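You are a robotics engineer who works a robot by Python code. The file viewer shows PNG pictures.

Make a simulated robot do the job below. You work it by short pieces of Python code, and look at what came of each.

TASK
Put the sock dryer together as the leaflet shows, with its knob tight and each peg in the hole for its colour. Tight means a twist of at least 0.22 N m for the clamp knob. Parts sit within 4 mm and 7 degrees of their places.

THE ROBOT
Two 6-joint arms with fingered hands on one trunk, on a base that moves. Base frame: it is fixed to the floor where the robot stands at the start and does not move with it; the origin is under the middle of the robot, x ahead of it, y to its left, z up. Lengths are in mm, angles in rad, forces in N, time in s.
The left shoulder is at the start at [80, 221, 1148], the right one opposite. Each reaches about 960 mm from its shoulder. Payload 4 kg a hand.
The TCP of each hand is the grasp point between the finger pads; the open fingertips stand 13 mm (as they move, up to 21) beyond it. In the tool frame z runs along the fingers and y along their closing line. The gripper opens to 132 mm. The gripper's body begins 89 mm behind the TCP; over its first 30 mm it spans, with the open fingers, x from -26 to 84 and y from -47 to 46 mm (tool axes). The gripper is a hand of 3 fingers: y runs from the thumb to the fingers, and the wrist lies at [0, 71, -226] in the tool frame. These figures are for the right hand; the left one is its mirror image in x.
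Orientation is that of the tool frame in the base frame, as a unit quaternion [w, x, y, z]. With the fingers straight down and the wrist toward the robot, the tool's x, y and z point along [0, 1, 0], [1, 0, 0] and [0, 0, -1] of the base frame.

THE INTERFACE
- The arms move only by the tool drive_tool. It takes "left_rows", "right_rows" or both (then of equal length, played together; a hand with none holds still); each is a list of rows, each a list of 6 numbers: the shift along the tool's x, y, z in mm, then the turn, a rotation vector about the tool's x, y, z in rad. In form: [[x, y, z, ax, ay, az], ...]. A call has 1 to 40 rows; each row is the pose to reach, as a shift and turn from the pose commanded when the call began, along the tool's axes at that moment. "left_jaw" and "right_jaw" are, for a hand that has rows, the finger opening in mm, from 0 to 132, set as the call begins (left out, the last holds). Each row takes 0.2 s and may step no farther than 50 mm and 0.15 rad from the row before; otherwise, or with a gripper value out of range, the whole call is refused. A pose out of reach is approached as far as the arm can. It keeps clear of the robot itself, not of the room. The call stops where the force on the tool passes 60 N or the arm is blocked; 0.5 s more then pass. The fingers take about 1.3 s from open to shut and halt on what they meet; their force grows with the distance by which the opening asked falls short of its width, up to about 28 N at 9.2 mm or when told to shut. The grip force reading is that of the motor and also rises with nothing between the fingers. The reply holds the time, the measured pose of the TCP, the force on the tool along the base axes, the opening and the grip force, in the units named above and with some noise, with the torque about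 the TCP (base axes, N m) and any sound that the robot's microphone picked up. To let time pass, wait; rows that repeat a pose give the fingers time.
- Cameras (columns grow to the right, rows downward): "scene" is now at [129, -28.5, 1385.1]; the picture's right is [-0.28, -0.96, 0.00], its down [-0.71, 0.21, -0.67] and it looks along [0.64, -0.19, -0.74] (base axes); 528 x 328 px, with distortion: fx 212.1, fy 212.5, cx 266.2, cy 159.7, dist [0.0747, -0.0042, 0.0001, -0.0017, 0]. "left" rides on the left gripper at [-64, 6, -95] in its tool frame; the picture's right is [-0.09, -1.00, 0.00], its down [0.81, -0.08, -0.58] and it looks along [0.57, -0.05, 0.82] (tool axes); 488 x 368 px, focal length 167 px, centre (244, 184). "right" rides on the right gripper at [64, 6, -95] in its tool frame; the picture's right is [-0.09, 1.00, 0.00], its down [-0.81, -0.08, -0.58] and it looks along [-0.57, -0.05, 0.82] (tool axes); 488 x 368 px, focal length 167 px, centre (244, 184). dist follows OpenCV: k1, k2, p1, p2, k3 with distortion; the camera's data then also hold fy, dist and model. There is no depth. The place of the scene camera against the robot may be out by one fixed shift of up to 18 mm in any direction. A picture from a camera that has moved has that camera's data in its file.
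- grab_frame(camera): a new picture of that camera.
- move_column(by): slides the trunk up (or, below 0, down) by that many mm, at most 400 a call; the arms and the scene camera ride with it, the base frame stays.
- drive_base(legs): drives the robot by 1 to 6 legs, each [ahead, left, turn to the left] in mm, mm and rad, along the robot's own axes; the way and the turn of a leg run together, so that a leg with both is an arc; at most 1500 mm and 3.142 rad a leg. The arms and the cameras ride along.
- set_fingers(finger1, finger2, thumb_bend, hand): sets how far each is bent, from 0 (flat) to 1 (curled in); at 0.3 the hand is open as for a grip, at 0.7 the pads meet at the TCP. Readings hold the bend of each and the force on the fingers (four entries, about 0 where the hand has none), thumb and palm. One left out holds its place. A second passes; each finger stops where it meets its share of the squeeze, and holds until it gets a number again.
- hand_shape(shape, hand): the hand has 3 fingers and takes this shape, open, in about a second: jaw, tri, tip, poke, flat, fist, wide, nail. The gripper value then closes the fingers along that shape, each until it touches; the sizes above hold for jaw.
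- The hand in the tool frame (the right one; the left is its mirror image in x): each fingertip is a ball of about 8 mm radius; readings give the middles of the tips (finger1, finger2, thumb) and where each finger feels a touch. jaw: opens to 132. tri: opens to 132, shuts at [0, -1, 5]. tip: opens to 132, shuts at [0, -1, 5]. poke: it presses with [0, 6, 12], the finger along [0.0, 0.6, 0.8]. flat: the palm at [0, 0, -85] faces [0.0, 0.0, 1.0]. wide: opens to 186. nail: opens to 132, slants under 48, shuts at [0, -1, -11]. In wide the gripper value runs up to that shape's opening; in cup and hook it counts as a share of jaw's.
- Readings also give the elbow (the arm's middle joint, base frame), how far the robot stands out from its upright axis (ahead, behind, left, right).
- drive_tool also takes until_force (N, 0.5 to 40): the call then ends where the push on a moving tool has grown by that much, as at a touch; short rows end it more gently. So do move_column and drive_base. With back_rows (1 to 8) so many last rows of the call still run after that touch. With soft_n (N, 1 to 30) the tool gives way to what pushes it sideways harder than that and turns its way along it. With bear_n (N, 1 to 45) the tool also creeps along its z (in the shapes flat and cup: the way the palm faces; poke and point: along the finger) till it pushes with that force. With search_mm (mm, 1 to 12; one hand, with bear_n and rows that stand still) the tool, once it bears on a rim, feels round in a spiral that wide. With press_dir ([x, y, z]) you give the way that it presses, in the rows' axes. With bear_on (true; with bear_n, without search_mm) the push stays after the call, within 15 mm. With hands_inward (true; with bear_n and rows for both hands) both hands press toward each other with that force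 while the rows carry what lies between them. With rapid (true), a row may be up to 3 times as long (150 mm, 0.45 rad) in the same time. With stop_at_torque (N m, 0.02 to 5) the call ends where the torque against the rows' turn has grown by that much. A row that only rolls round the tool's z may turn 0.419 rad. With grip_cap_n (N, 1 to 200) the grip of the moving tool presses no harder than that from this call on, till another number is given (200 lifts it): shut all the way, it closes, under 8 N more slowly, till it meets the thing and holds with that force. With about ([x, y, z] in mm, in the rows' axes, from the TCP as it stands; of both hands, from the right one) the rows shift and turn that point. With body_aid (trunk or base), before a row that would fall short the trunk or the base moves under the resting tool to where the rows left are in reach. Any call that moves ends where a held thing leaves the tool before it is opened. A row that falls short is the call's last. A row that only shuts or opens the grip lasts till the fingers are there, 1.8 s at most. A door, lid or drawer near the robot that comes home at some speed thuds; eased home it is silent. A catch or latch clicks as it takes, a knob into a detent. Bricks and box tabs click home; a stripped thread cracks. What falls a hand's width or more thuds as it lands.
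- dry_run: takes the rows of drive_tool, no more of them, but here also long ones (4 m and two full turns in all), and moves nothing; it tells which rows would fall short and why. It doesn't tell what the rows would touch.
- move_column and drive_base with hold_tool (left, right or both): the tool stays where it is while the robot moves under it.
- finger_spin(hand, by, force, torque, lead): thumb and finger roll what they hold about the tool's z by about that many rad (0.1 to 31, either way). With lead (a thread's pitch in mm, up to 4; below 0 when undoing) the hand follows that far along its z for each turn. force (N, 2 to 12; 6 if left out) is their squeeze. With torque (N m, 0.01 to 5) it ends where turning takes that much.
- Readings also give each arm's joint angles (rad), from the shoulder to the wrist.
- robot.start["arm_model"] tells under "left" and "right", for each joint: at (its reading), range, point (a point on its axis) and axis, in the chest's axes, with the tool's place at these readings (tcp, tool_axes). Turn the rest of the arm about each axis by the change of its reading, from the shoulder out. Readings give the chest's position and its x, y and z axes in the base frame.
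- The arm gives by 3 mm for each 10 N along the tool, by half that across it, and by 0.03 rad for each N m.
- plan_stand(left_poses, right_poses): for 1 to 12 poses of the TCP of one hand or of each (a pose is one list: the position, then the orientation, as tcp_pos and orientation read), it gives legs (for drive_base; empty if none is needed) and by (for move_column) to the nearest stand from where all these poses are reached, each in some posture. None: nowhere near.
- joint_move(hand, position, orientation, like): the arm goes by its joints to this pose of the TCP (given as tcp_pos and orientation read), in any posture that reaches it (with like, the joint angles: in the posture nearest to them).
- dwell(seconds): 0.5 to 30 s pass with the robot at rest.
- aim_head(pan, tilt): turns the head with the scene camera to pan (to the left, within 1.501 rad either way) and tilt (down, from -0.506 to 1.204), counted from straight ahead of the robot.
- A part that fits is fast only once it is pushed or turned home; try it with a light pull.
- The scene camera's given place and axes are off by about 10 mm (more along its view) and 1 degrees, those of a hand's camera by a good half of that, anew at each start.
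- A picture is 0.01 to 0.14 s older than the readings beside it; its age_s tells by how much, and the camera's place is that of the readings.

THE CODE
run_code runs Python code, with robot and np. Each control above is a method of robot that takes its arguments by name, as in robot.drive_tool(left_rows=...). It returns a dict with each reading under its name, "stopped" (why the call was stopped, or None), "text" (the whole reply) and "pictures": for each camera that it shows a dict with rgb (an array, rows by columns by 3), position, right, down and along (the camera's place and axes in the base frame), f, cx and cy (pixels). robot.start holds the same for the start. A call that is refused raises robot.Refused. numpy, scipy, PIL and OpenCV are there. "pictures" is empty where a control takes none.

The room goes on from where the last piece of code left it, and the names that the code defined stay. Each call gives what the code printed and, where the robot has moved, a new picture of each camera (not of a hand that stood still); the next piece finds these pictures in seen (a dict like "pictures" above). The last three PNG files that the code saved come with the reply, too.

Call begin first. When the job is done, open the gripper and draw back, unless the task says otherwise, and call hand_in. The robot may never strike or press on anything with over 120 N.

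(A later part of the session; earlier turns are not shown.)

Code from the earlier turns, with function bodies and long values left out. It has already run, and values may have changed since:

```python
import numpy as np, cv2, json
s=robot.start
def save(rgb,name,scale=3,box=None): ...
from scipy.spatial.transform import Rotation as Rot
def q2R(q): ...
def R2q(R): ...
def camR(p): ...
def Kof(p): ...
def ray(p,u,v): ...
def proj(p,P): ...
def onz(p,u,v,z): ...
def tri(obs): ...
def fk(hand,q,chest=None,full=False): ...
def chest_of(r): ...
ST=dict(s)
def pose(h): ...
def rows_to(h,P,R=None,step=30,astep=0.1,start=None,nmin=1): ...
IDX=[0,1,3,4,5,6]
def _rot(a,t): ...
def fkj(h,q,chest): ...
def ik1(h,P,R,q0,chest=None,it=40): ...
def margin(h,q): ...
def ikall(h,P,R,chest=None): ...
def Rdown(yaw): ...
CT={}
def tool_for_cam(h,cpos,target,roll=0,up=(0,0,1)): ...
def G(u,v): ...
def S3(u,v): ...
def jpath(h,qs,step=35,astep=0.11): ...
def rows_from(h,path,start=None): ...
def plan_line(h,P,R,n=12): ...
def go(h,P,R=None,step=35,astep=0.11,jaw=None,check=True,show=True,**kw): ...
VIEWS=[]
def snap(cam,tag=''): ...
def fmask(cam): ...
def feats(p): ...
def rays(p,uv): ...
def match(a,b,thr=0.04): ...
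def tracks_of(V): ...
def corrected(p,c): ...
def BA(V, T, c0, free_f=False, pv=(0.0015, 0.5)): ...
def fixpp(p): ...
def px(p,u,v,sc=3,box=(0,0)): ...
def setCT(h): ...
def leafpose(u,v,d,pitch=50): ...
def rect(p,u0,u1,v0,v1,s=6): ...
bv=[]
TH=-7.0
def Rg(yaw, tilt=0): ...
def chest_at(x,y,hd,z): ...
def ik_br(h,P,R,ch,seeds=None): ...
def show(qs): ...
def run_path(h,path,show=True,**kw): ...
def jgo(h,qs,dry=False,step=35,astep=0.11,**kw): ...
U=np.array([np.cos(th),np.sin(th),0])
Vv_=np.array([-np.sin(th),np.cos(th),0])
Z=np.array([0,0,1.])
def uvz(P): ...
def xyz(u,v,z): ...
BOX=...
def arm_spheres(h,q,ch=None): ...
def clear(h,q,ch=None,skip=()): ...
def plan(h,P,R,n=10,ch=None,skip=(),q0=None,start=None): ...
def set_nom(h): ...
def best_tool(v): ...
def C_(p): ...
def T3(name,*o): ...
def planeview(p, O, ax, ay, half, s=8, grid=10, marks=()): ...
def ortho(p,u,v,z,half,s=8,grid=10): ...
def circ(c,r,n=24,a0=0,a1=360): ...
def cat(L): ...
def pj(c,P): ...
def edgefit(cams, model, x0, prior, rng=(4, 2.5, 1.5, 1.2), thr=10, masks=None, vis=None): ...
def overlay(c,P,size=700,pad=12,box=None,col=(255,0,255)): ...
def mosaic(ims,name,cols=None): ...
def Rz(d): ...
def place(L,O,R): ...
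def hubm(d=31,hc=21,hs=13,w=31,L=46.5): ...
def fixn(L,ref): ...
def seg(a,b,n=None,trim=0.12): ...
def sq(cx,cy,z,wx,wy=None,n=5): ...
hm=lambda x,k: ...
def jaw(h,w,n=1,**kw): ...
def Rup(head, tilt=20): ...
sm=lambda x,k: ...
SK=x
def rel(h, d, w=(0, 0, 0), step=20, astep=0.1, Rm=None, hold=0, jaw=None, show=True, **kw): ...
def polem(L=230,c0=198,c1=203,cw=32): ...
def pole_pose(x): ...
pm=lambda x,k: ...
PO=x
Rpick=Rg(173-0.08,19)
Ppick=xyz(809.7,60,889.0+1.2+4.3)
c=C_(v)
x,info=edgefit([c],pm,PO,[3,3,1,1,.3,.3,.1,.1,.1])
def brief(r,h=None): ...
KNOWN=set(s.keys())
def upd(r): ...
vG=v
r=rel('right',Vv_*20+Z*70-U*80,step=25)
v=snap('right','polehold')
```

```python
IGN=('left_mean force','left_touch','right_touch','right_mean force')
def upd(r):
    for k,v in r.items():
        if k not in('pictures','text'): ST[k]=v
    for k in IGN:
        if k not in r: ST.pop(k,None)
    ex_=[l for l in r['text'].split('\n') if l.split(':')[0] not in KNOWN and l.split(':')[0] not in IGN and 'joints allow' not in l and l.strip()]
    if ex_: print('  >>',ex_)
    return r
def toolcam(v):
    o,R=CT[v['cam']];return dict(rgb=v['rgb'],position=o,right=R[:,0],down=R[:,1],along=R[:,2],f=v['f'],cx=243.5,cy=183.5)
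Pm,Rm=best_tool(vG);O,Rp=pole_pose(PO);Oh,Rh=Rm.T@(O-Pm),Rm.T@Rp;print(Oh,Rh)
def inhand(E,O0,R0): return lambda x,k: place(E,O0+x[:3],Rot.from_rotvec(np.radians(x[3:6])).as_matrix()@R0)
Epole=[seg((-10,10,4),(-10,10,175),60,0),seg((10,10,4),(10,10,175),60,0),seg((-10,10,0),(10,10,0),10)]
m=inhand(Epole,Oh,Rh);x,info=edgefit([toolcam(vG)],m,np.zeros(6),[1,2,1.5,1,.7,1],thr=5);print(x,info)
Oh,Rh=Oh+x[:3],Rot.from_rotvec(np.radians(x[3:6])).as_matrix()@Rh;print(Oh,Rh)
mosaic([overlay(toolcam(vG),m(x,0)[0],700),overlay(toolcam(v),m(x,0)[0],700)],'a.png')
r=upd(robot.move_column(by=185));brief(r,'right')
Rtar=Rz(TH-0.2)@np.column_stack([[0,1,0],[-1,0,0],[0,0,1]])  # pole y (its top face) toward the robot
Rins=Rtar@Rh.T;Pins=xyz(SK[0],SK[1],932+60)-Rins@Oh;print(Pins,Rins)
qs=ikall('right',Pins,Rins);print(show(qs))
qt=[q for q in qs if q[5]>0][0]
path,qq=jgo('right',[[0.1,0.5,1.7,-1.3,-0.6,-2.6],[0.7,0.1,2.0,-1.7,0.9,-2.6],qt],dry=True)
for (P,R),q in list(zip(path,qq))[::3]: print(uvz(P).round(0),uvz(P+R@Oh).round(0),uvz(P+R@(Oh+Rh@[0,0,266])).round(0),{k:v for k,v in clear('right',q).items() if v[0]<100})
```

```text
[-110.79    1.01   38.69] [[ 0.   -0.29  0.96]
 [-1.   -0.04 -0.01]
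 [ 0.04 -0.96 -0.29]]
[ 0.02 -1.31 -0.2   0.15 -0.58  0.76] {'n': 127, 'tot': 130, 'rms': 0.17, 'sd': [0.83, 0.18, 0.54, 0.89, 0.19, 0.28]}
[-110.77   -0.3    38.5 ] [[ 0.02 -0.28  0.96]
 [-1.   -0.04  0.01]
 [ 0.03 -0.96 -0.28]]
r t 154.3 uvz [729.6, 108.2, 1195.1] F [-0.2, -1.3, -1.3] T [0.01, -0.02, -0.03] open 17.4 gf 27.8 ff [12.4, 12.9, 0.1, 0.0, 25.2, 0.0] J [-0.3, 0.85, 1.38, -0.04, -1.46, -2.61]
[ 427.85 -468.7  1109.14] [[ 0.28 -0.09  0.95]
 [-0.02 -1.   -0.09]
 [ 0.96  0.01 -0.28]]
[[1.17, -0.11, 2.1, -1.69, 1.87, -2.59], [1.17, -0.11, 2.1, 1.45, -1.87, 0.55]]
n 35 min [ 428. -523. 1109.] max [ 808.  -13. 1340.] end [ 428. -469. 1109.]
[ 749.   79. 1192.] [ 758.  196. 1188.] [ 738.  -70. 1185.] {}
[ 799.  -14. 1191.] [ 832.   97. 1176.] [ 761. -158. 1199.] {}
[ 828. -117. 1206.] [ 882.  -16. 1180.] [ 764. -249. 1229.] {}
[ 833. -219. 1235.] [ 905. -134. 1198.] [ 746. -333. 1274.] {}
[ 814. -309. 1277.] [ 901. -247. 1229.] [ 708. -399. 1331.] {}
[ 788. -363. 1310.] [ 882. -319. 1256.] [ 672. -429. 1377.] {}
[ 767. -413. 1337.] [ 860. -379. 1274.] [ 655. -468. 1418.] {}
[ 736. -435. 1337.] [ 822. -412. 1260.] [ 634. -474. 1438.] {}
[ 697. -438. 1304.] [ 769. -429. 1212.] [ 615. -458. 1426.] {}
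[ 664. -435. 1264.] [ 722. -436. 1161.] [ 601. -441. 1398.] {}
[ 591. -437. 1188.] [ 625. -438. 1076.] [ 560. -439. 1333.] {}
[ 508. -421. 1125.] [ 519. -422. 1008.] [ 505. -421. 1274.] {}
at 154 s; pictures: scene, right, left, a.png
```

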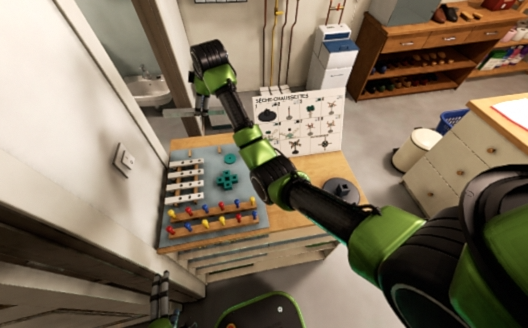

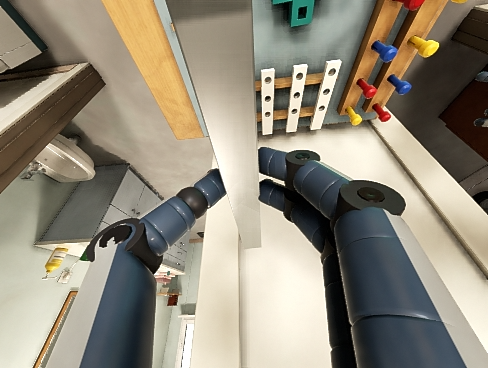

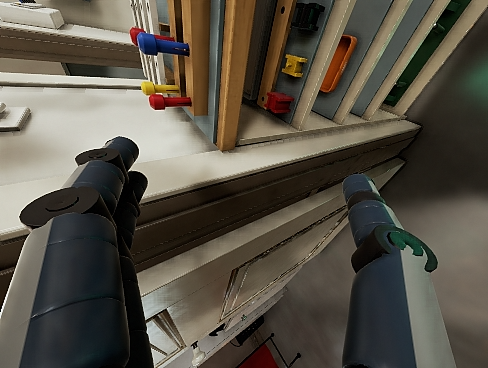

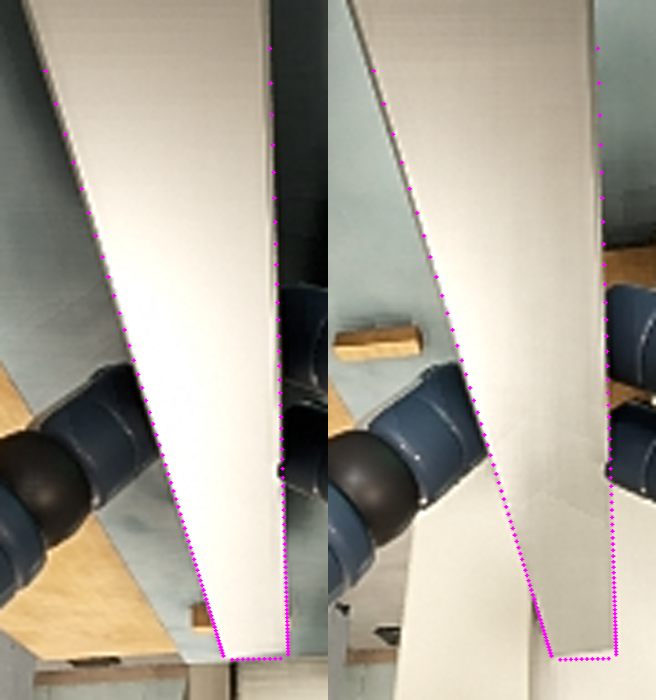

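```python
Rh=Rh@Rz(1.2)
Rins=Rtar@Rh.T;Pins=xyz(SK[0],SK[1],932+60)-Rins@Oh
qt=ik1('right',Pins,Rins,qt)[0]
way=[[-0.15,0.6,1.85,-0.5,-1.2,-2.6],[0.15,0.45,1.95,-1.3,-0.6,-2.6],[0.7,0.1,2.1,-1.7,0.9,-2.6],qt]
path,qq=jgo('right',way,dry=True)
for (P,R),q in list(zip(path,qq))[::4]: print(uvz(P).round(0),uvz(P+R@Oh).round(0),uvz(P+R@(Oh+Rh@[0,0,266])).round(0),{k:v for k,v in clear('right',q).items() if v[0]<100})
r=jgo('right',way,step=25,astep=0.08)
v=snap('right','polehold');save(v['rgb'],'a.png',3)
```

```text
n 38 min [ 428. -514. 1109.] max [ 763.  -12. 1416.] end [ 428. -469. 1109.]
[ 743.   79. 1200.] [ 752.  196. 1198.] [ 732.  -69. 1190.] {}
[ 773.  -44. 1236.] [ 812.   67. 1230.] [ 727. -185. 1233.] {}
[ 779. -165. 1278.] [ 845.  -69. 1266.] [ 702. -292. 1283.] {}
[ 767. -295. 1329.] [ 857. -224. 1306.] [ 659. -395. 1351.] {}
[ 722. -392. 1387.] [ 827. -352. 1353.] [ 593. -454. 1428.] {}
[ 704. -425. 1413.] [ 808. -396. 1367.] [ 577. -475. 1473.] {}
[ 682. -434. 1404.] [ 777. -418. 1336.] [ 568. -463. 1495.] {}
[ 656. -426. 1337.] [ 729. -428. 1245.] [ 572. -430. 1460.] {}
[ 594. -432. 1223.] [ 635. -439. 1113.] [ 553. -428. 1366.] {}
[ 497. -418. 1121.] [ 507. -419. 1004.] [ 497. -417. 1270.] {}
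n 53 min [ 428. -515. 1109.] max [ 763.   -4. 1416.] end [ 428. -469. 1109.]
r t 167.3 uvz [482.1, -412.2, 1108.9] F [0.4, 0.1, -1.0] T [0.0, 0.02, 0.01] open 17.3 gf 28.0 ff [13.0, 12.4, 0.0, 0.0, 25.3, 0.0] J [1.17, -0.13, 2.11, -1.7, 1.85, -2.58]
at 168 s; pictures: scene, right, a.png
```

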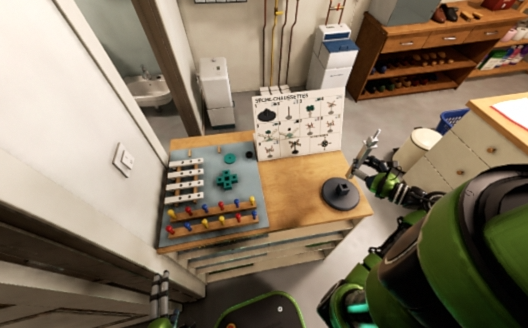

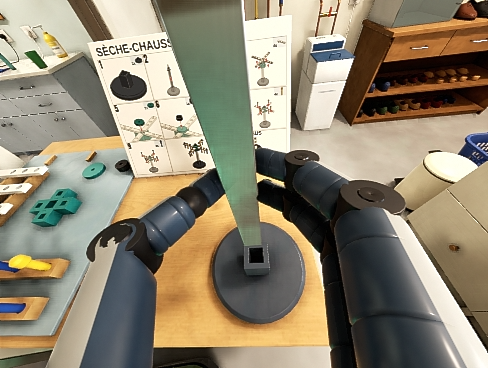

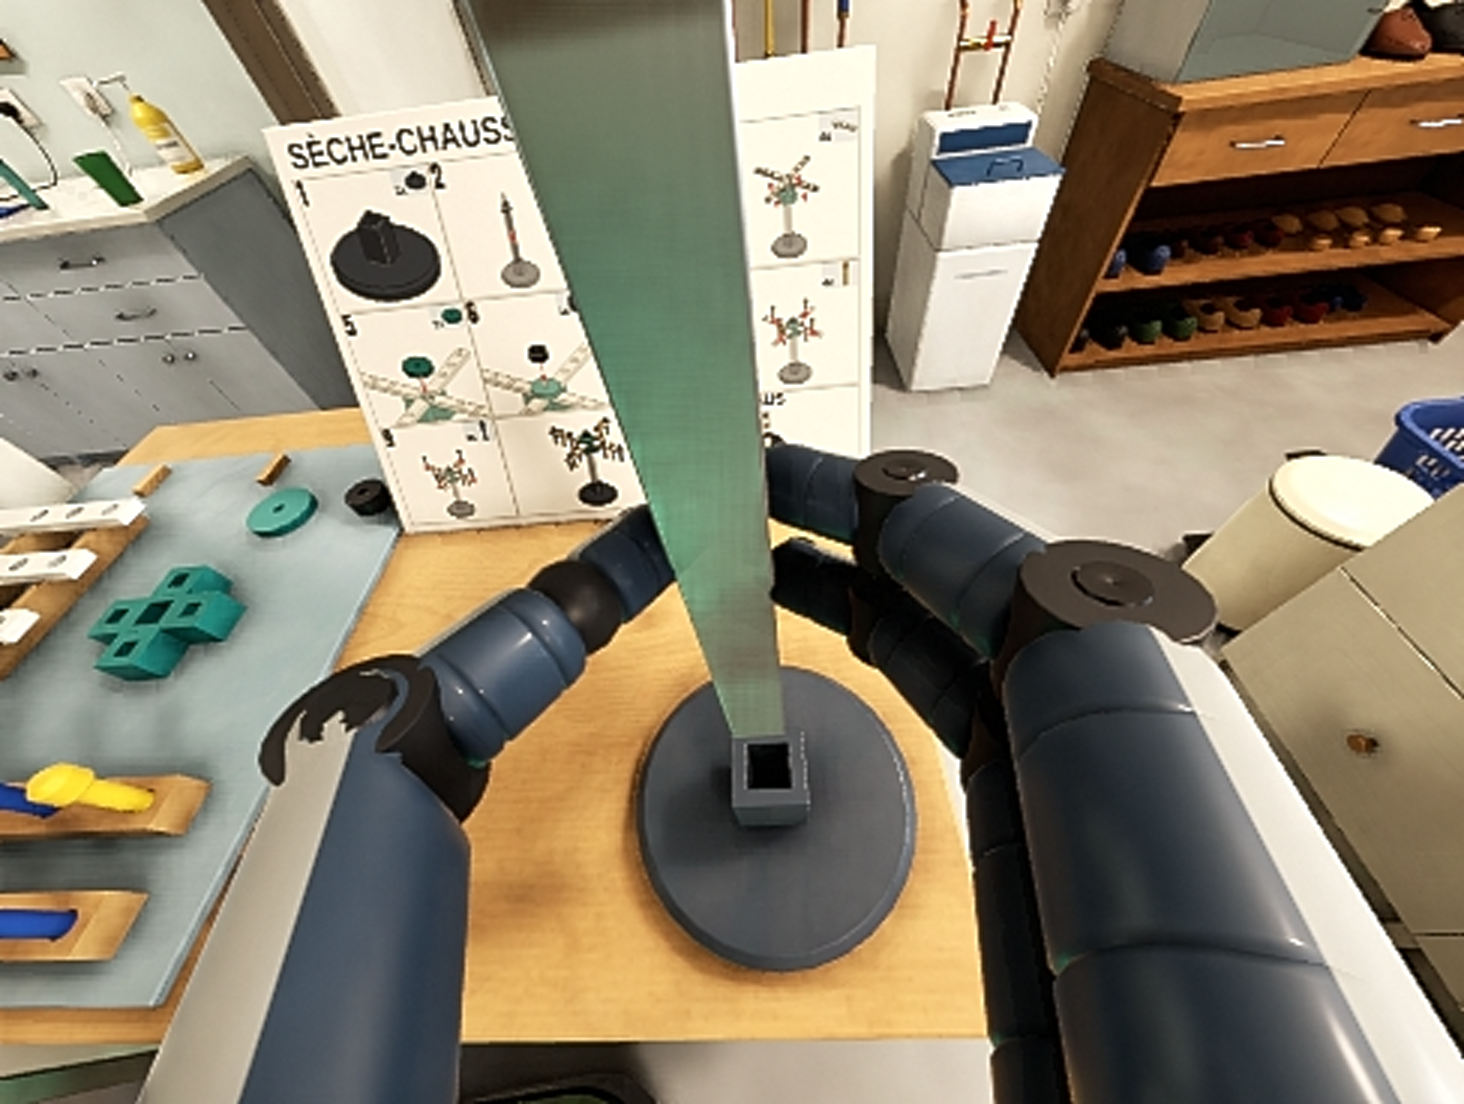

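```python
def fit_pole_sock(v,prior=(1,1,1.5,1,.5,.7),show=True):
    m=inhand(Epole,Oh,Rh);x,info=edgefit([toolcam(v)],m,np.zeros(6),prior,thr=4,rng=(3,2,1.2));print('pole',x,info)
    O1,R1=Oh+x[:3],Rot.from_rotvec(np.radians(x[3:6])).as_matrix()@Rh
    Pm,Rm=best_tool(v);Ow,Rw=Pm+Rm@O1,Rm@R1
    print('bottom',uvz(Ow),'axis',uvz(Rw[:,2]).round(3).tolist(),'yaw',np.degrees(np.arctan2(-uvz(Rw[:,1])[1],-uvz(Rw[:,1])[0])))
    c=C_(v);y,info=edgefit([c],sm,SK,[3,3,.3,1,.1],thr=5,rng=(3,2,1.2));print('sock',y,info)
    Pall=np.vstack([Pm+m(x,0)[0]@Rm.T,sm(y,0)[0]]);uv=pj(c,[xyz(*y[:3])])[0].astype(int)
    mosaic([overlay(c,Pall,800,box=[uv[0]-35,uv[1]-45,uv[0]+35,uv[1]+25]),overlay(c,np.zeros((0,3)),800,box=[uv[0]-35,uv[1]-45,uv[0]+35,uv[1]+25])],'a.png')
    return O1,R1,Ow,Rw,y,Rm
O1,R1,Ow,Rw,y,Rm=fit_pole_sock(v)
```

```text
pole [ 0.07  0.22  2.25 -0.91  0.24 -0.69] {'n': 127, 'tot': 130, 'rms': 0.23, 'sd': [0.85, 0.19, 0.57, 0.84, 0.17, 0.27]}
bottom [ 489.02 -412.68  990.78] axis [-0.002, 0.014, 1.0] yaw -0.8061922580653345
sock [ 486.3  -413.83  931.89   -0.59   20.69] {'n': 32, 'tot': 32, 'rms': 0.13, 'sd': [0.2, 0.23, 0.3, 0.85, 0.09]}
at 168 s; pictures: a.png
```

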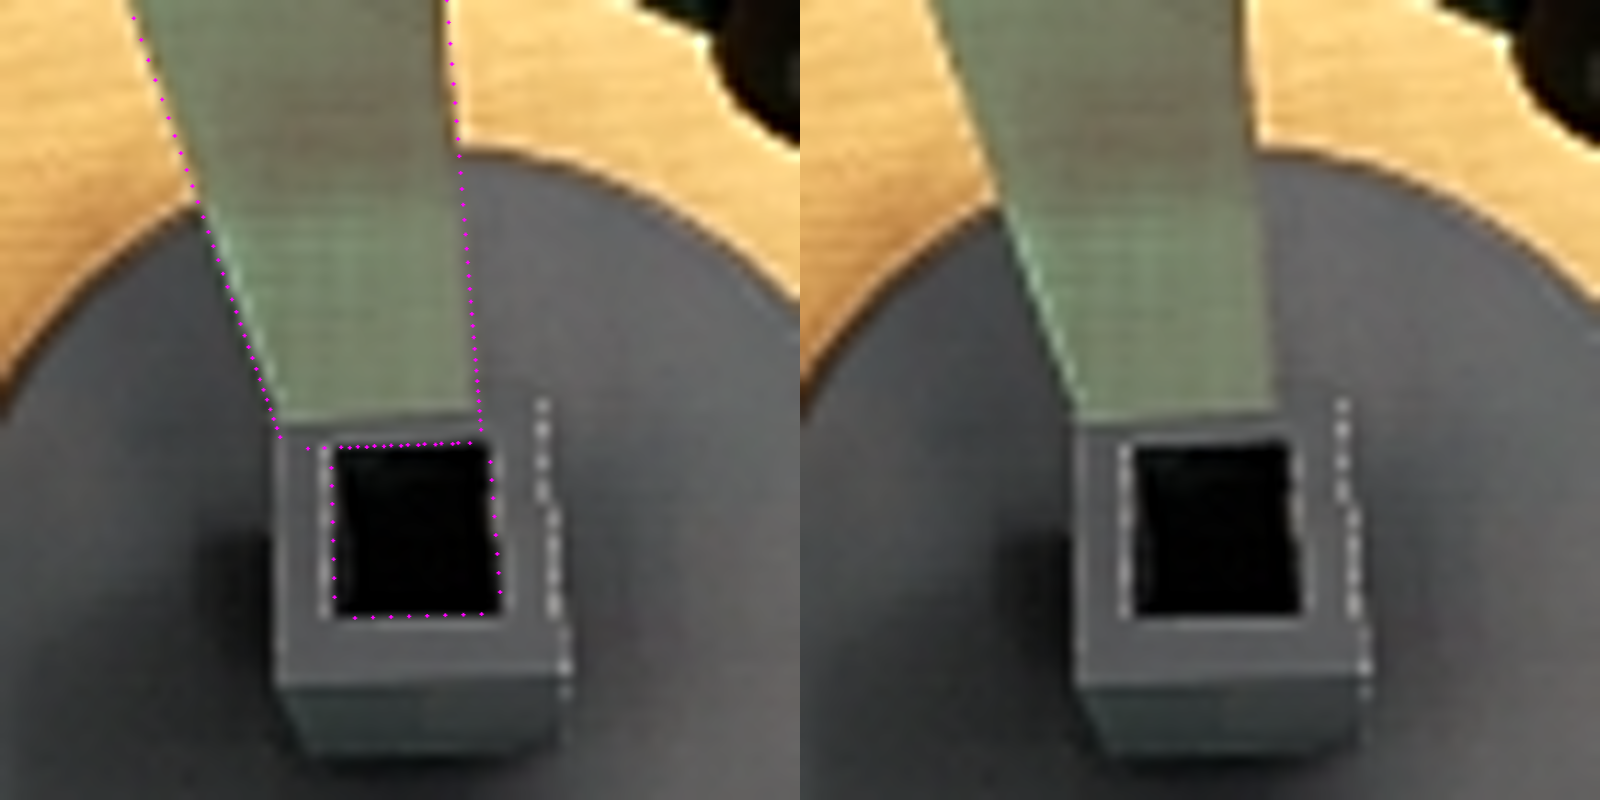

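```python
vprev=v
r=rel('right',Z*-42-U*2.5-Vv_*1,step=15)
v=snap('right','polehold')
Oh0,Rh0=Oh.copy(),Rh.copy()
c=toolcam(v)
mosaic([overlay(toolcam(x),inhand(Epole,Oh,Rh)(np.zeros(6),0)[0],650,box=[222,205,292,285]) for x in(VIEWS[-3],vprev,v)],'a.png')
```

```text
r t 169.0 uvz [478.6, -413.2, 1066.1] F [-0.5, 0.2, -1.9] T [-0.01, 0.0, 0.0] open 17.4 gf 28.4 ff [12.7, 12.4, 0.0, 0.1, 25.1, 0.0] J [1.18, -0.16, 2.01, -1.73, 1.84, -2.72]
at 169 s; pictures: scene, right, a.png
```

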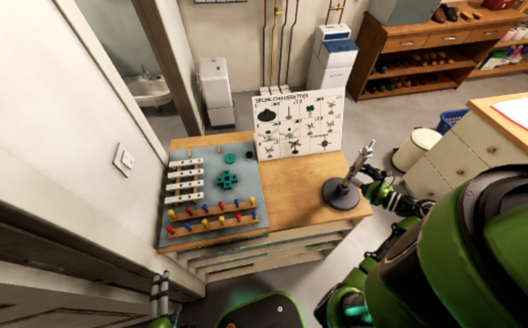

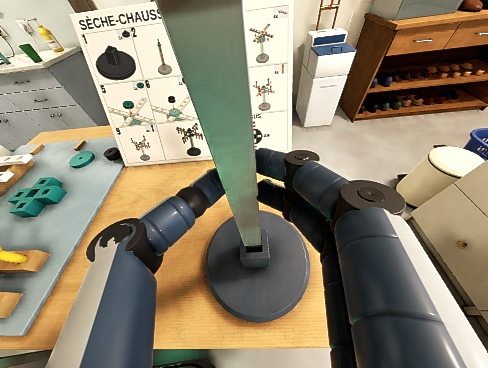

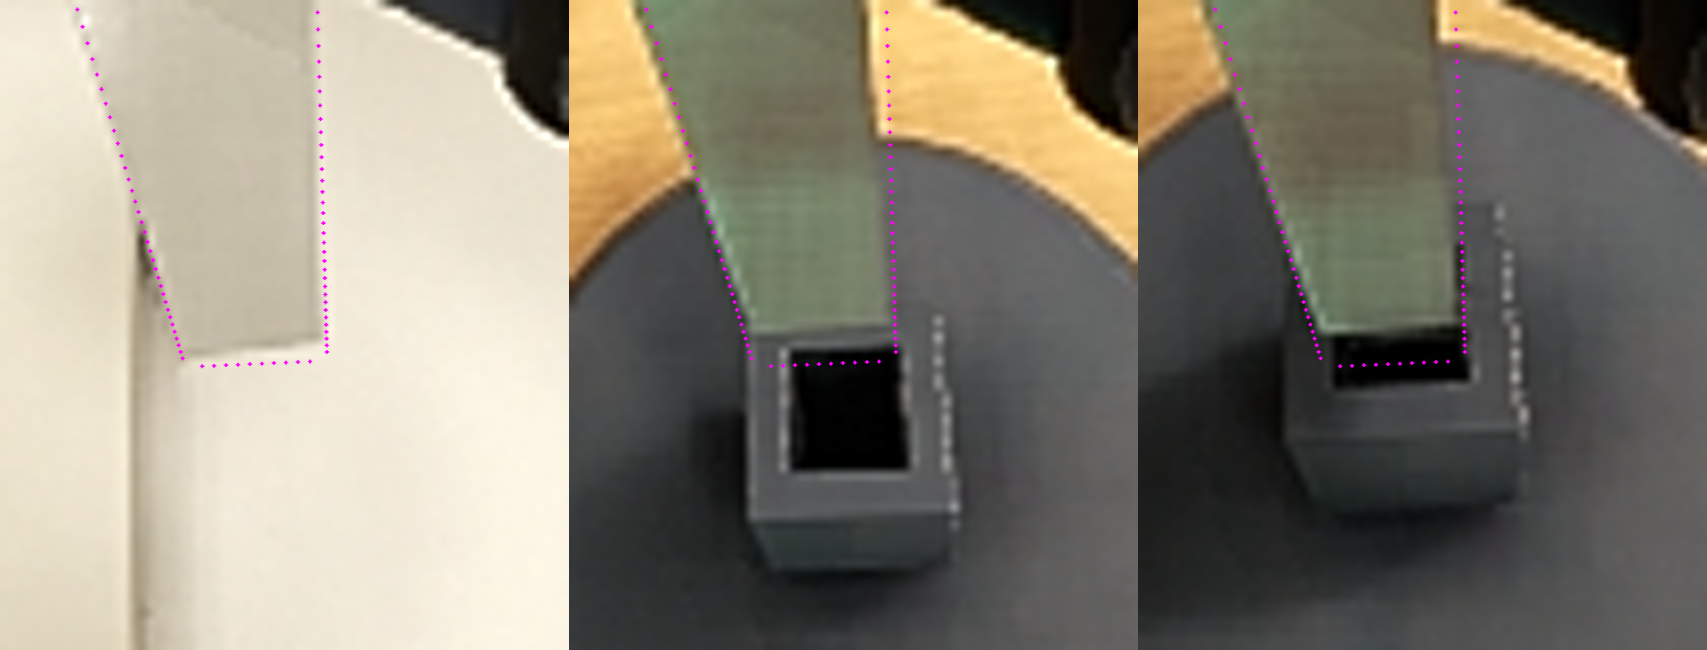

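```python
Oh=Oh0+[0.5,0,4.5];Rh=_rot(np.array([0,1.,0]),np.radians(1.3))@Rh0
sm=lambda x,k: place([seg((-x[4]/2,-x[4]/2,0),(-x[4]/2,x[4]/2,0),10),seg((-x[4]/2,-x[4]/2,0),(-4,-x[4]/2,0),4),seg((-x[4]/2,x[4]/2,0),(-4,x[4]/2,0),4)],xyz(*x[:3]),Rz(TH+x[3]))
O1,R1,Ow,Rw,y,Rm=fit_pole_sock(v,(1,1,3,1,1.5,.7))
```

```text
pole [-0.05 -0.72  0.55 -0.18  1.01 -0.21] {'n': 126, 'tot': 130, 'rms': 0.23, 'sd': [0.88, 0.18, 0.61, 0.86, 0.19, 0.29]}
bottom [ 488.63 -412.31  948.46] axis [-0.038, 0.002, 0.999] yaw -0.2563557647886676
sock [ 486.17 -413.41  931.89   -0.09   20.69] {'n': 18, 'tot': 18, 'rms': 0.13, 'sd': [0.24, 0.28, 0.3, 0.94, 0.1]}
at 169 s; pictures: a.png
```

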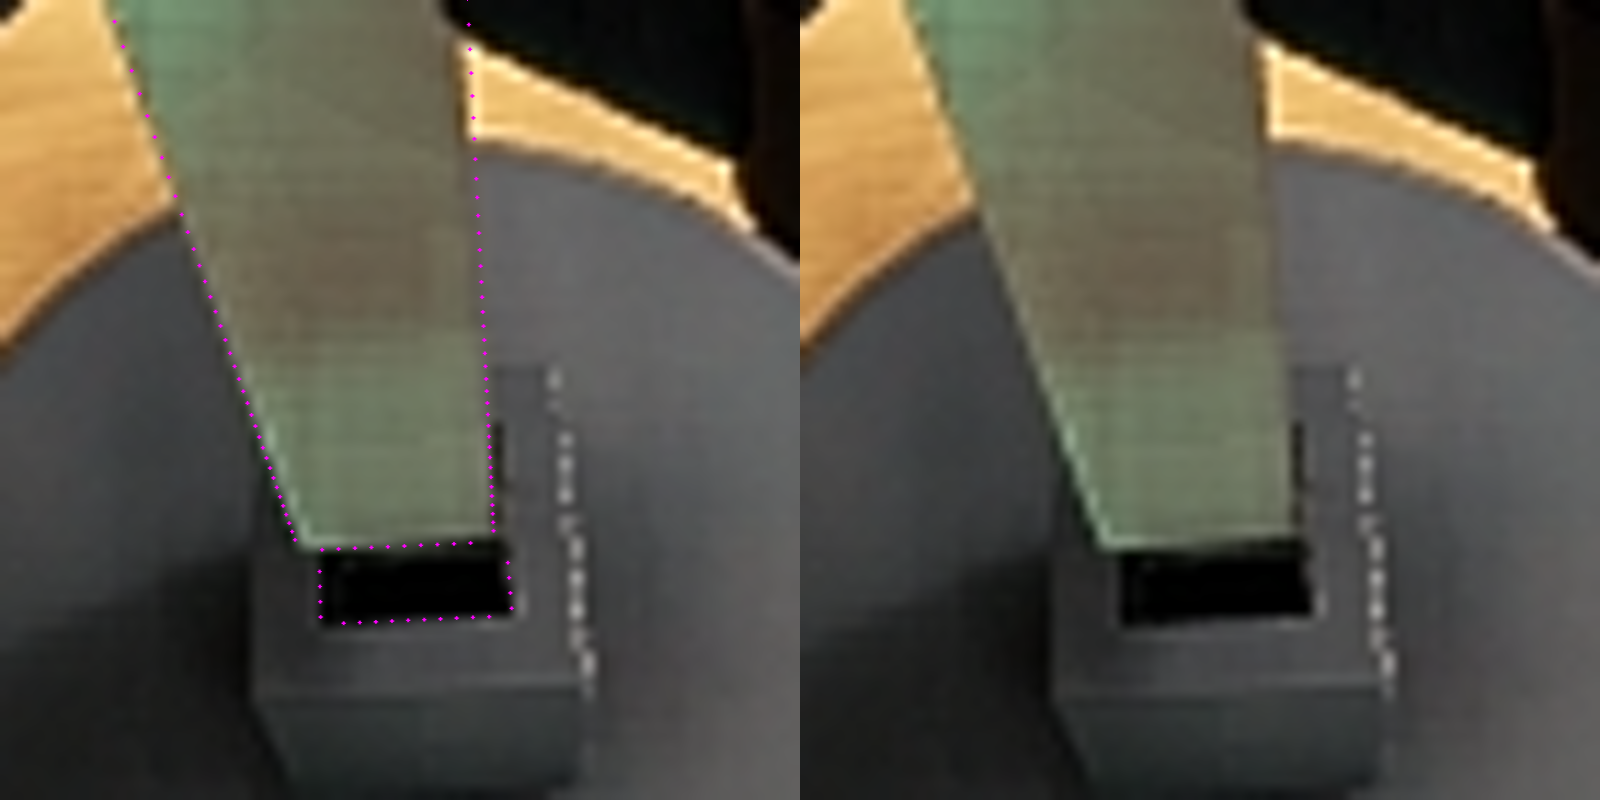

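```python
def move_part(h,Pm,Rm,Ow,Rw,Ot,Rt,**kw):
    # move so that the part pose (Ow,Rw) goes to (Ot,Rt); tool is at (Pm,Rm)
    dR=Rt@Rw.T;Pn=Ot+dR@(Pm-Ow);return rel(h,Pn-Pm,Rot.from_matrix(dR).as_rotvec(),Rm=Rm,**kw)
Oh,Rh=O1,R1
Pm,Rm=best_tool(v)
r=move_part('right',Pm,Rm,Ow,Rw,xyz(y[0],y[1],932+4),Rtar,step=6,until_force=4)
v=snap('right','polehold')
O1,R1,Ow,Rw,y,Rm=fit_pole_sock(v,(1,1,3,1,1.5,.7))
```

```text
r t 170.7 uvz [481.7, -414.9, 1054.5] F [-0.3, -0.8, -1.6] T [-0.02, 0.0, -0.03] open 17.4 gf 28.5 ff [12.7, 12.4, 0.0, 0.0, 25.2, 0.0] J [1.17, -0.15, 2.0, -1.76, 1.84, -2.71]
pole [ 0.12  0.29 -0.05  0.02 -0.24 -0.41] {'n': 127, 'tot': 130, 'rms': 0.18, 'sd': [0.87, 0.18, 0.6, 0.85, 0.17, 0.3]}
bottom [ 487.28 -414.84  936.34] axis [0.002, 0.011, 1.0] yaw -0.08872366527179112
sock [ 488.82 -414.53  931.91   -0.16   20.7 ] {'n': 18, 'tot': 18, 'rms': 0.19, 'sd': [0.27, 0.3, 0.3, 0.96, 0.1]}
at 171 s; pictures: scene, right, a.png
```

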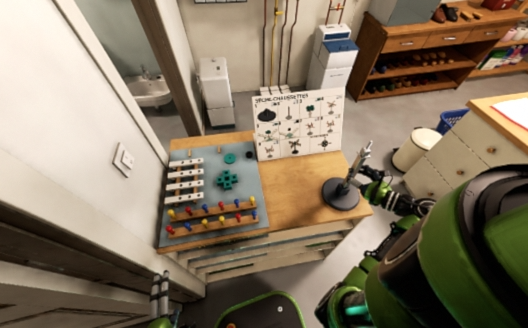

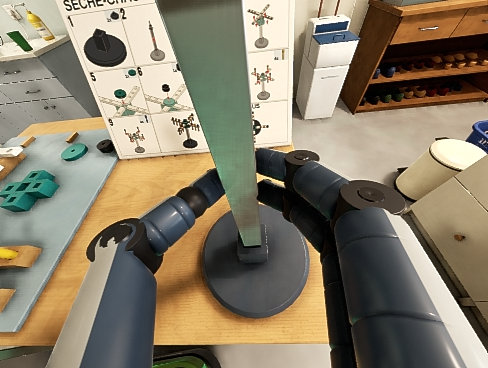

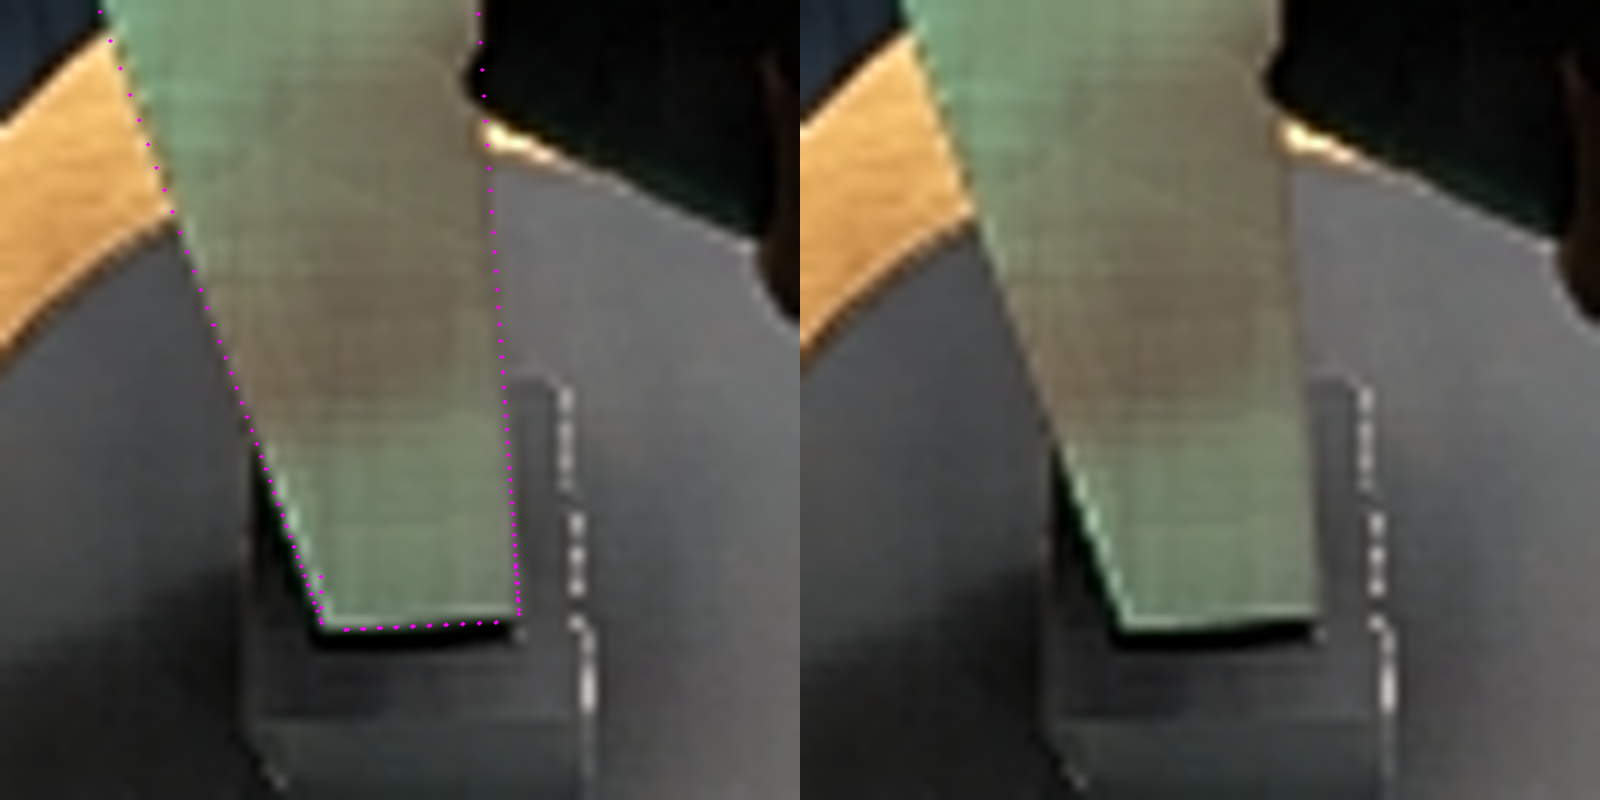

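```python
r=rel('right',Vv_*1.0)
r=rel('right',Z*-14,step=2,until_force=4)
v=snap('right','polehold');save(v['rgb'],'a.png',8,(215,190,300,290));print(ST['right_mean force'])
```

```text
r t 171.4 uvz [481.9, -414.4, 1054.9] F [0.2, 0.4, -1.4] T [-0.02, 0.0, -0.02] open 17.4 gf 27.6 ff [12.8, 12.5, 0.0, 0.0, 25.2, 0.0] J [1.17, -0.15, 2.0, -1.76, 1.84, -2.71]
r t 173.2 uvz [481.1, -413.4, 1040.2] F [-0.8, -0.2, -1.6] T [-0.01, 0.0, 0.04] open 17.6 gf 27.9 ff [12.9, 13.3, 0.0, 0.1, 26.0, 0.0] J [1.17, -0.16, 1.96, -1.77, 1.83, -2.75]
[0.24, 0.17, -1.56]
at 174 s; pictures: scene, right, a.png
```

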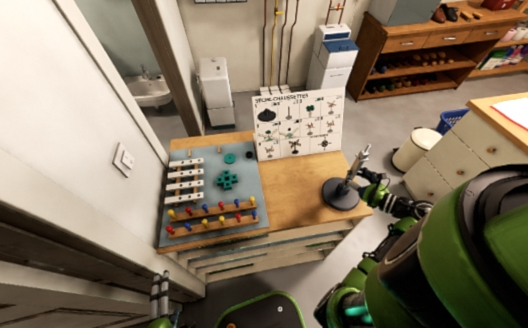

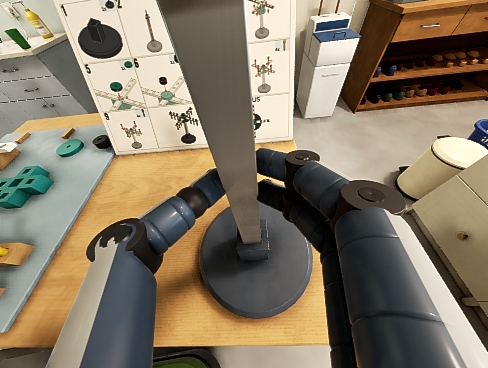

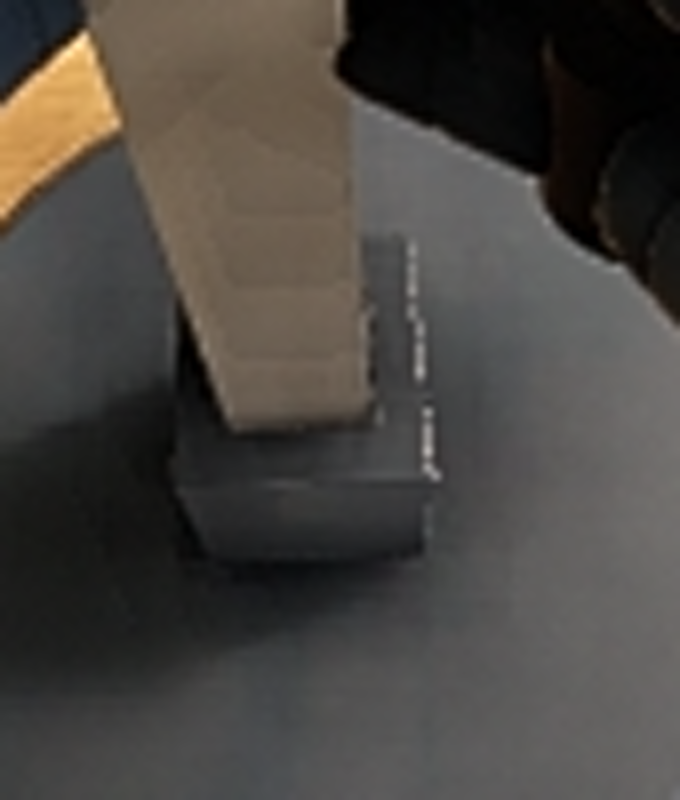

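```python
r=rel('right',Z*-55,step=3,until_force=8)
v=snap('right','polehold');print(ST['right_mean force'],uvz(best_tool(v)[0]))
```

```text
>> ["stopped in row 17 (right hand): the force on the tool changed by as much as was asked; the commanded pose now lies on the row's line, as far along as the tool got"]
r t 177.7 uvz [481.5, -415.3, 1000.9] F [0.7, -0.6, 2.5] T [0.02, -0.01, 0.01] open 17.6 gf 27.5 ff [13.1, 13.6, 0.0, 0.0, 26.5, 0.1] J [1.17, -0.16, 1.85, -1.8, 1.8, -2.87]
STOPPED: stopped in row 17 (right hand): the force on the tool changed by as much as was asked; the commanded pose now lies on the row's line, as far along as the tool got
[0.3, -1.13, 1.94] [ 481.35 -414.61 1000.6 ]
at 178 s; pictures: scene, right
```

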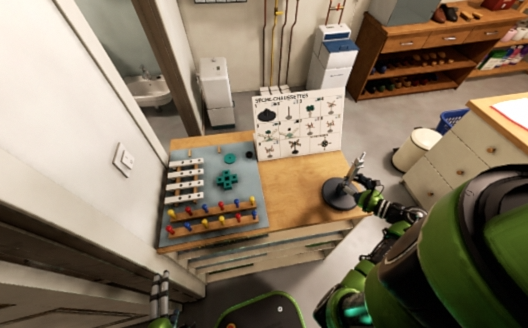

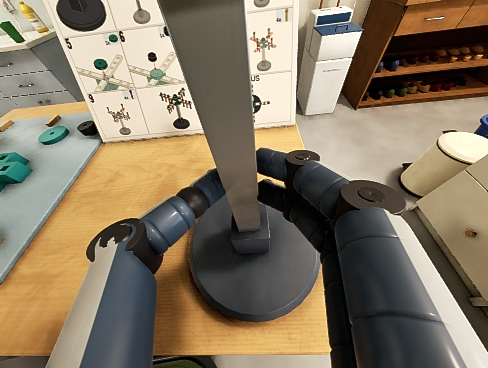

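```python
for i in range(3):
    r=rel('right',Z*-1.3,hold=2);print(ST.get('right_mean force'),ST.get('right_touch'))
```

```text
r t 178.8 uvz [481.3, -415.1, 1000.8] F [0.3, -0.8, 3.9] T [0.01, -0.02, -0.04] open 17.6 gf 27.9 ff [13.0, 13.9, 0.0, 0.0, 26.5, 0.0] J [1.17, -0.16, 1.85, -1.8, 1.8, -2.87]
[0.54, -0.31, 3.22] [[10.9, 8.7, 3.2], [-11.6, 9.1, 4.7], [-0.5, -11.1, 2.6]]
r t 179.5 uvz [481.2, -414.8, 1000.7] F [0.5, -1.4, 6.1] T [0.0, -0.03, -0.01] open 17.6 gf 28.1 ff [13.2, 14.2, 0.1, 0.0, 26.3, 0.0] J [1.16, -0.16, 1.85, -1.8, 1.8, -2.88]
[0.1, -1.29, 6.15] [[11.3, 8.5, 4.0], [-11.6, 9.6, 5.1], [0.0, -11.2, 3.1]]
r t 180.2 uvz [480.4, -412.9, 999.7] F [0.0, -2.0, 8.4] T [-0.03, -0.04, -0.02] open 17.6 gf 27.6 ff [13.4, 14.2, 0.0, 0.0, 26.3, 0.0] J [1.16, -0.16, 1.85, -1.8, 1.8, -2.88]
[0.48, -1.76, 8.17] [[11.0, 8.2, 4.4], [-11.6, 8.7, 5.3], [0.3, -12.0, 3.1]]
at 180 s; pictures: scene
```

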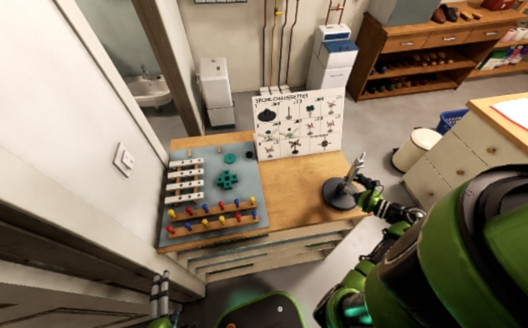

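```python
for i in range(2):
    r=rel('right',Z*-2+Vv_*-0.3,hold=2);print(ST.get('right_mean force'),ST.get('right_touch'))
r=rel('right',Z*8+Vv_*0.6,step=3,hold=2);print(ST.get('right_mean force'),ST.get('right_touch'))
cams=[C_(x) for x in bv]
bm=lambda x,k: circ(xyz(*x[:3]),x[3],60)
x,info=edgefit(cams,bm,[487.3,-413.5,880,73],[3,3,8,5],rng=(4,2.5,1.5),thr=5);print(x,info)
mosaic([overlay(c,bm(x,0)[0],550) for c in cams],'a.png')
```

```text
r t 180.9 uvz [480.3, -413.2, 999.5] F [0.8, -1.2, 13.1] T [0.02, -0.07, -0.02] open 17.6 gf 28.3 ff [13.0, 14.1, 0.0, 0.1, 26.2, 0.0] J [1.17, -0.16, 1.84, -1.8, 1.8, -2.88]
[0.89, -0.91, 12.28] [[12.5, 9.4, 4.0], [-12.9, 8.7, 5.3], [-0.2, -11.5, 2.6]]
r t 181.6 uvz [480.3, -413.1, 999.2] F [1.7, -1.2, 17.2] T [0.01, -0.03, -0.04] open 17.3 gf 28.2 ff [12.7, 14.7, 0.0, 0.0, 26.1, 0.1] J [1.17, -0.16, 1.84, -1.8, 1.8, -2.89]
[1.83, -0.95, 17.2] [[12.1, 8.9, 5.0], [-12.4, 9.5, 5.3], [0.0, -10.8, 2.8]]
r t 182.7 uvz [480.6, -412.9, 1000.2] F [-0.4, -0.8, -0.1] T [-0.04, 0.0, -0.03] open 17.3 gf 28.3 ff [12.0, 14.8, 0.0, 0.0, 25.8, 0.1] J [1.16, -0.16, 1.85, -1.8, 1.8, -2.87]
[-0.35, -0.72, 1.52] [[10.8, 8.4, 3.8], [-11.7, 9.6, 4.8], [0.6, -11.1, 3.6]]
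[ 488.49 -415.62  882.97   75.04] {'n': 168, 'tot': 180, 'rms': 0.32, 'sd': [0.16, 0.21, 0.84, 0.23]}
at 183 s; pictures: scene, a.png
```

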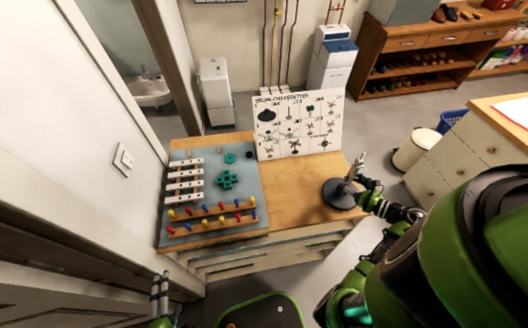

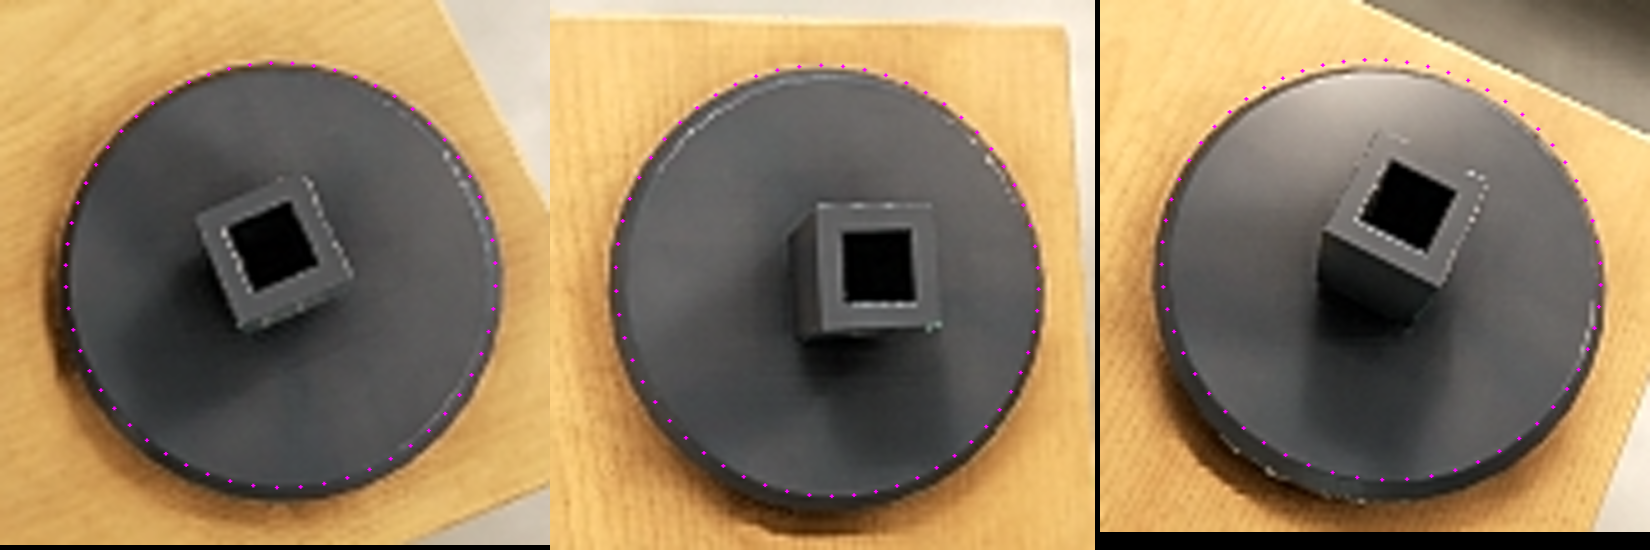

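```python
r=jaw('right',70,2);brief(r,'right')
P,R=pose('right');Pb=P-U*55+Z*25;print(plan('right',Pb,R))
go('right',Pb,R,step=20)
v=snap('right','polein');save(v['rgb'],'a.png',2)
BOX['pole']=([470,-431,930],[505,-396,1150])
P,R=pose('right')
for d in(Z*200,Z*200-U*10+Vv_*0):print(plan('right',P+d,R))
```

```text
r t 184.3 uvz [480.8, -413.3, 1000.0] F [-0.1, -0.1, 0.0] T [0.0, -0.01, -0.01] open 69.1 gf 0.0 ff [0.0, 0.0, 0.0, 0.1, 0.0, 0.0] J [1.17, -0.16, 1.85, -1.8, 1.8, -2.87]
(True, 0.04, [1.32, -0.22, 0.0, 1.97, -1.77, 1.97, -2.84], {'base': (73, 'palm')})
r t 185.6 uvz [425.2, -413.4, 1025.1] F [0.4, 0.2, -0.4] T [0.0, 0.0, -0.04] open 69.1 gf 0.1 ff [0.0, 0.0, 0.0, 0.0, 0.1, 0.0] J [1.33, -0.22, 1.98, -1.77, 1.97, -2.84]
(False, 0.0, [1.32, 0.0, 0.0, 2.39, -1.48, 2.0, -2.13], {})
(False, 0.0, [1.35, -0.01, 0.0, 2.4, -1.45, 2.01, -2.13], {})
at 186 s; pictures: scene, right, a.png
```

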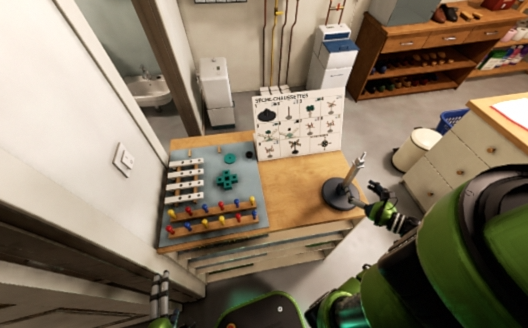

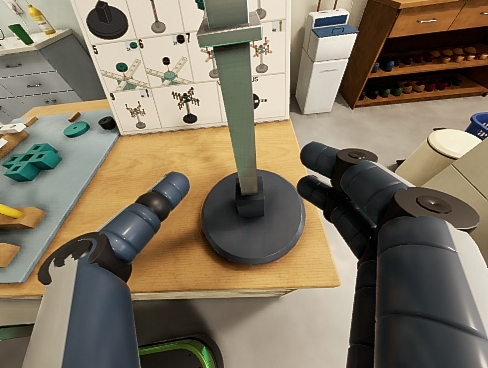

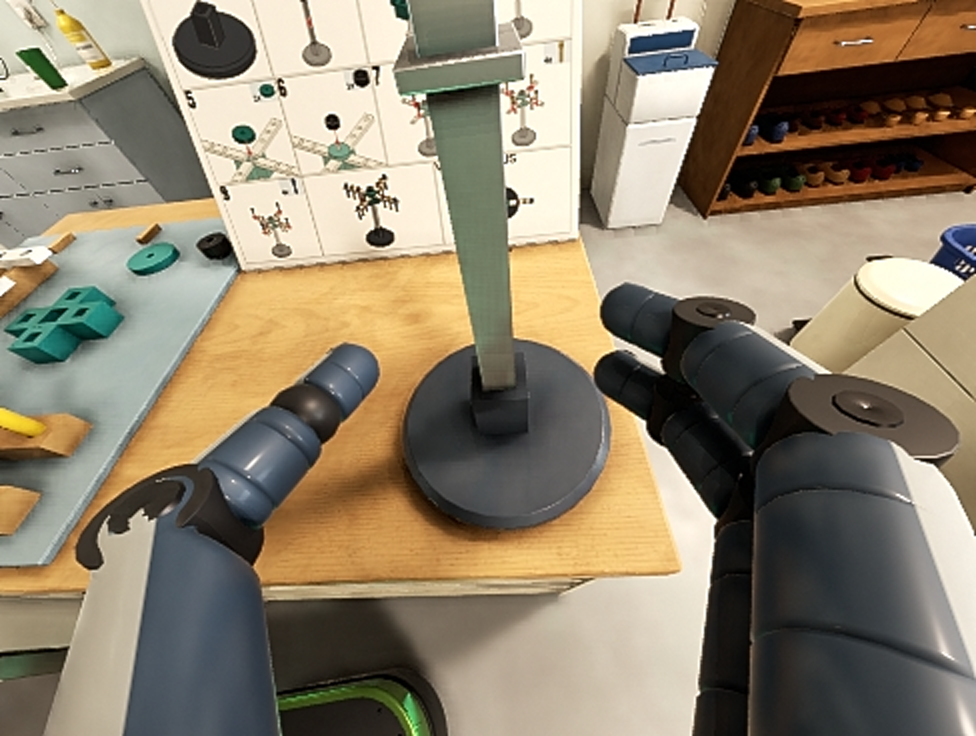

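```python
_as0=arm_spheres
def arm_spheres(h,q,ch=None):
    out=_as0(h,q,ch);P,R=fkj(h,q,ch or chest_of(ST))[:2];w=ST[h+'_opening']/2+8
    if FING[0]:
        out+=[(P+R@[0,sg*w,4],20,'tip') for sg in(1,-1)]+[(P+R@[0,sg*(w*.55+38),-45],26,'knuckle') for sg in(1,-1)]
    return out
FING=[True]
def jcheck(h,qs,ch=None,skip=()):
    path,qq=jpath(h,qs);best={}
    for q in qq:
        for k,v in clear(h,q,ch,skip).items():
            if v[0]<best.get(k,(1e9,))[0]:best[k]=v
    return {k:v for k,v in best.items() if v[0]<120}
r=upd(robot.move_column(by=130));brief(r,'right')
qh=ik_br('right',xyz(600,20,1120),Rg(165,5),chest_of(ST));print(show(qh))
way=[[1.2,0.05,2.2,-1.7,1.7,-2.6],[0.7,0.1,2.1,-1.7,0.9,-2.6],[0.15,0.3,1.85,-1.3,-0.6,-2.6],qh[0]]
print(jcheck('right',way));jgo('right',way,dry=True);
```

```text
r t 188.3 uvz [425.7, -414.1, 1154.5] F [0.1, 0.9, -0.7] T [0.02, 0.0, 0.03] open 69.1 gf 0.1 ff [0.0, 0.0, 0.0, 0.0, 0.0, 0.0] J [1.32, -0.22, 1.98, -1.77, 1.97, -2.84]
[[-0.36, 0.31, 1.7, -0.33, -1.39, -2.53]]
{'pole': (20, 'tip')}
n 40 min [ 382. -546. 1120.] max [ 698.  -53. 1474.] end [ 598.  -53. 1120.]
at 188 s; pictures: scene, right, left
```

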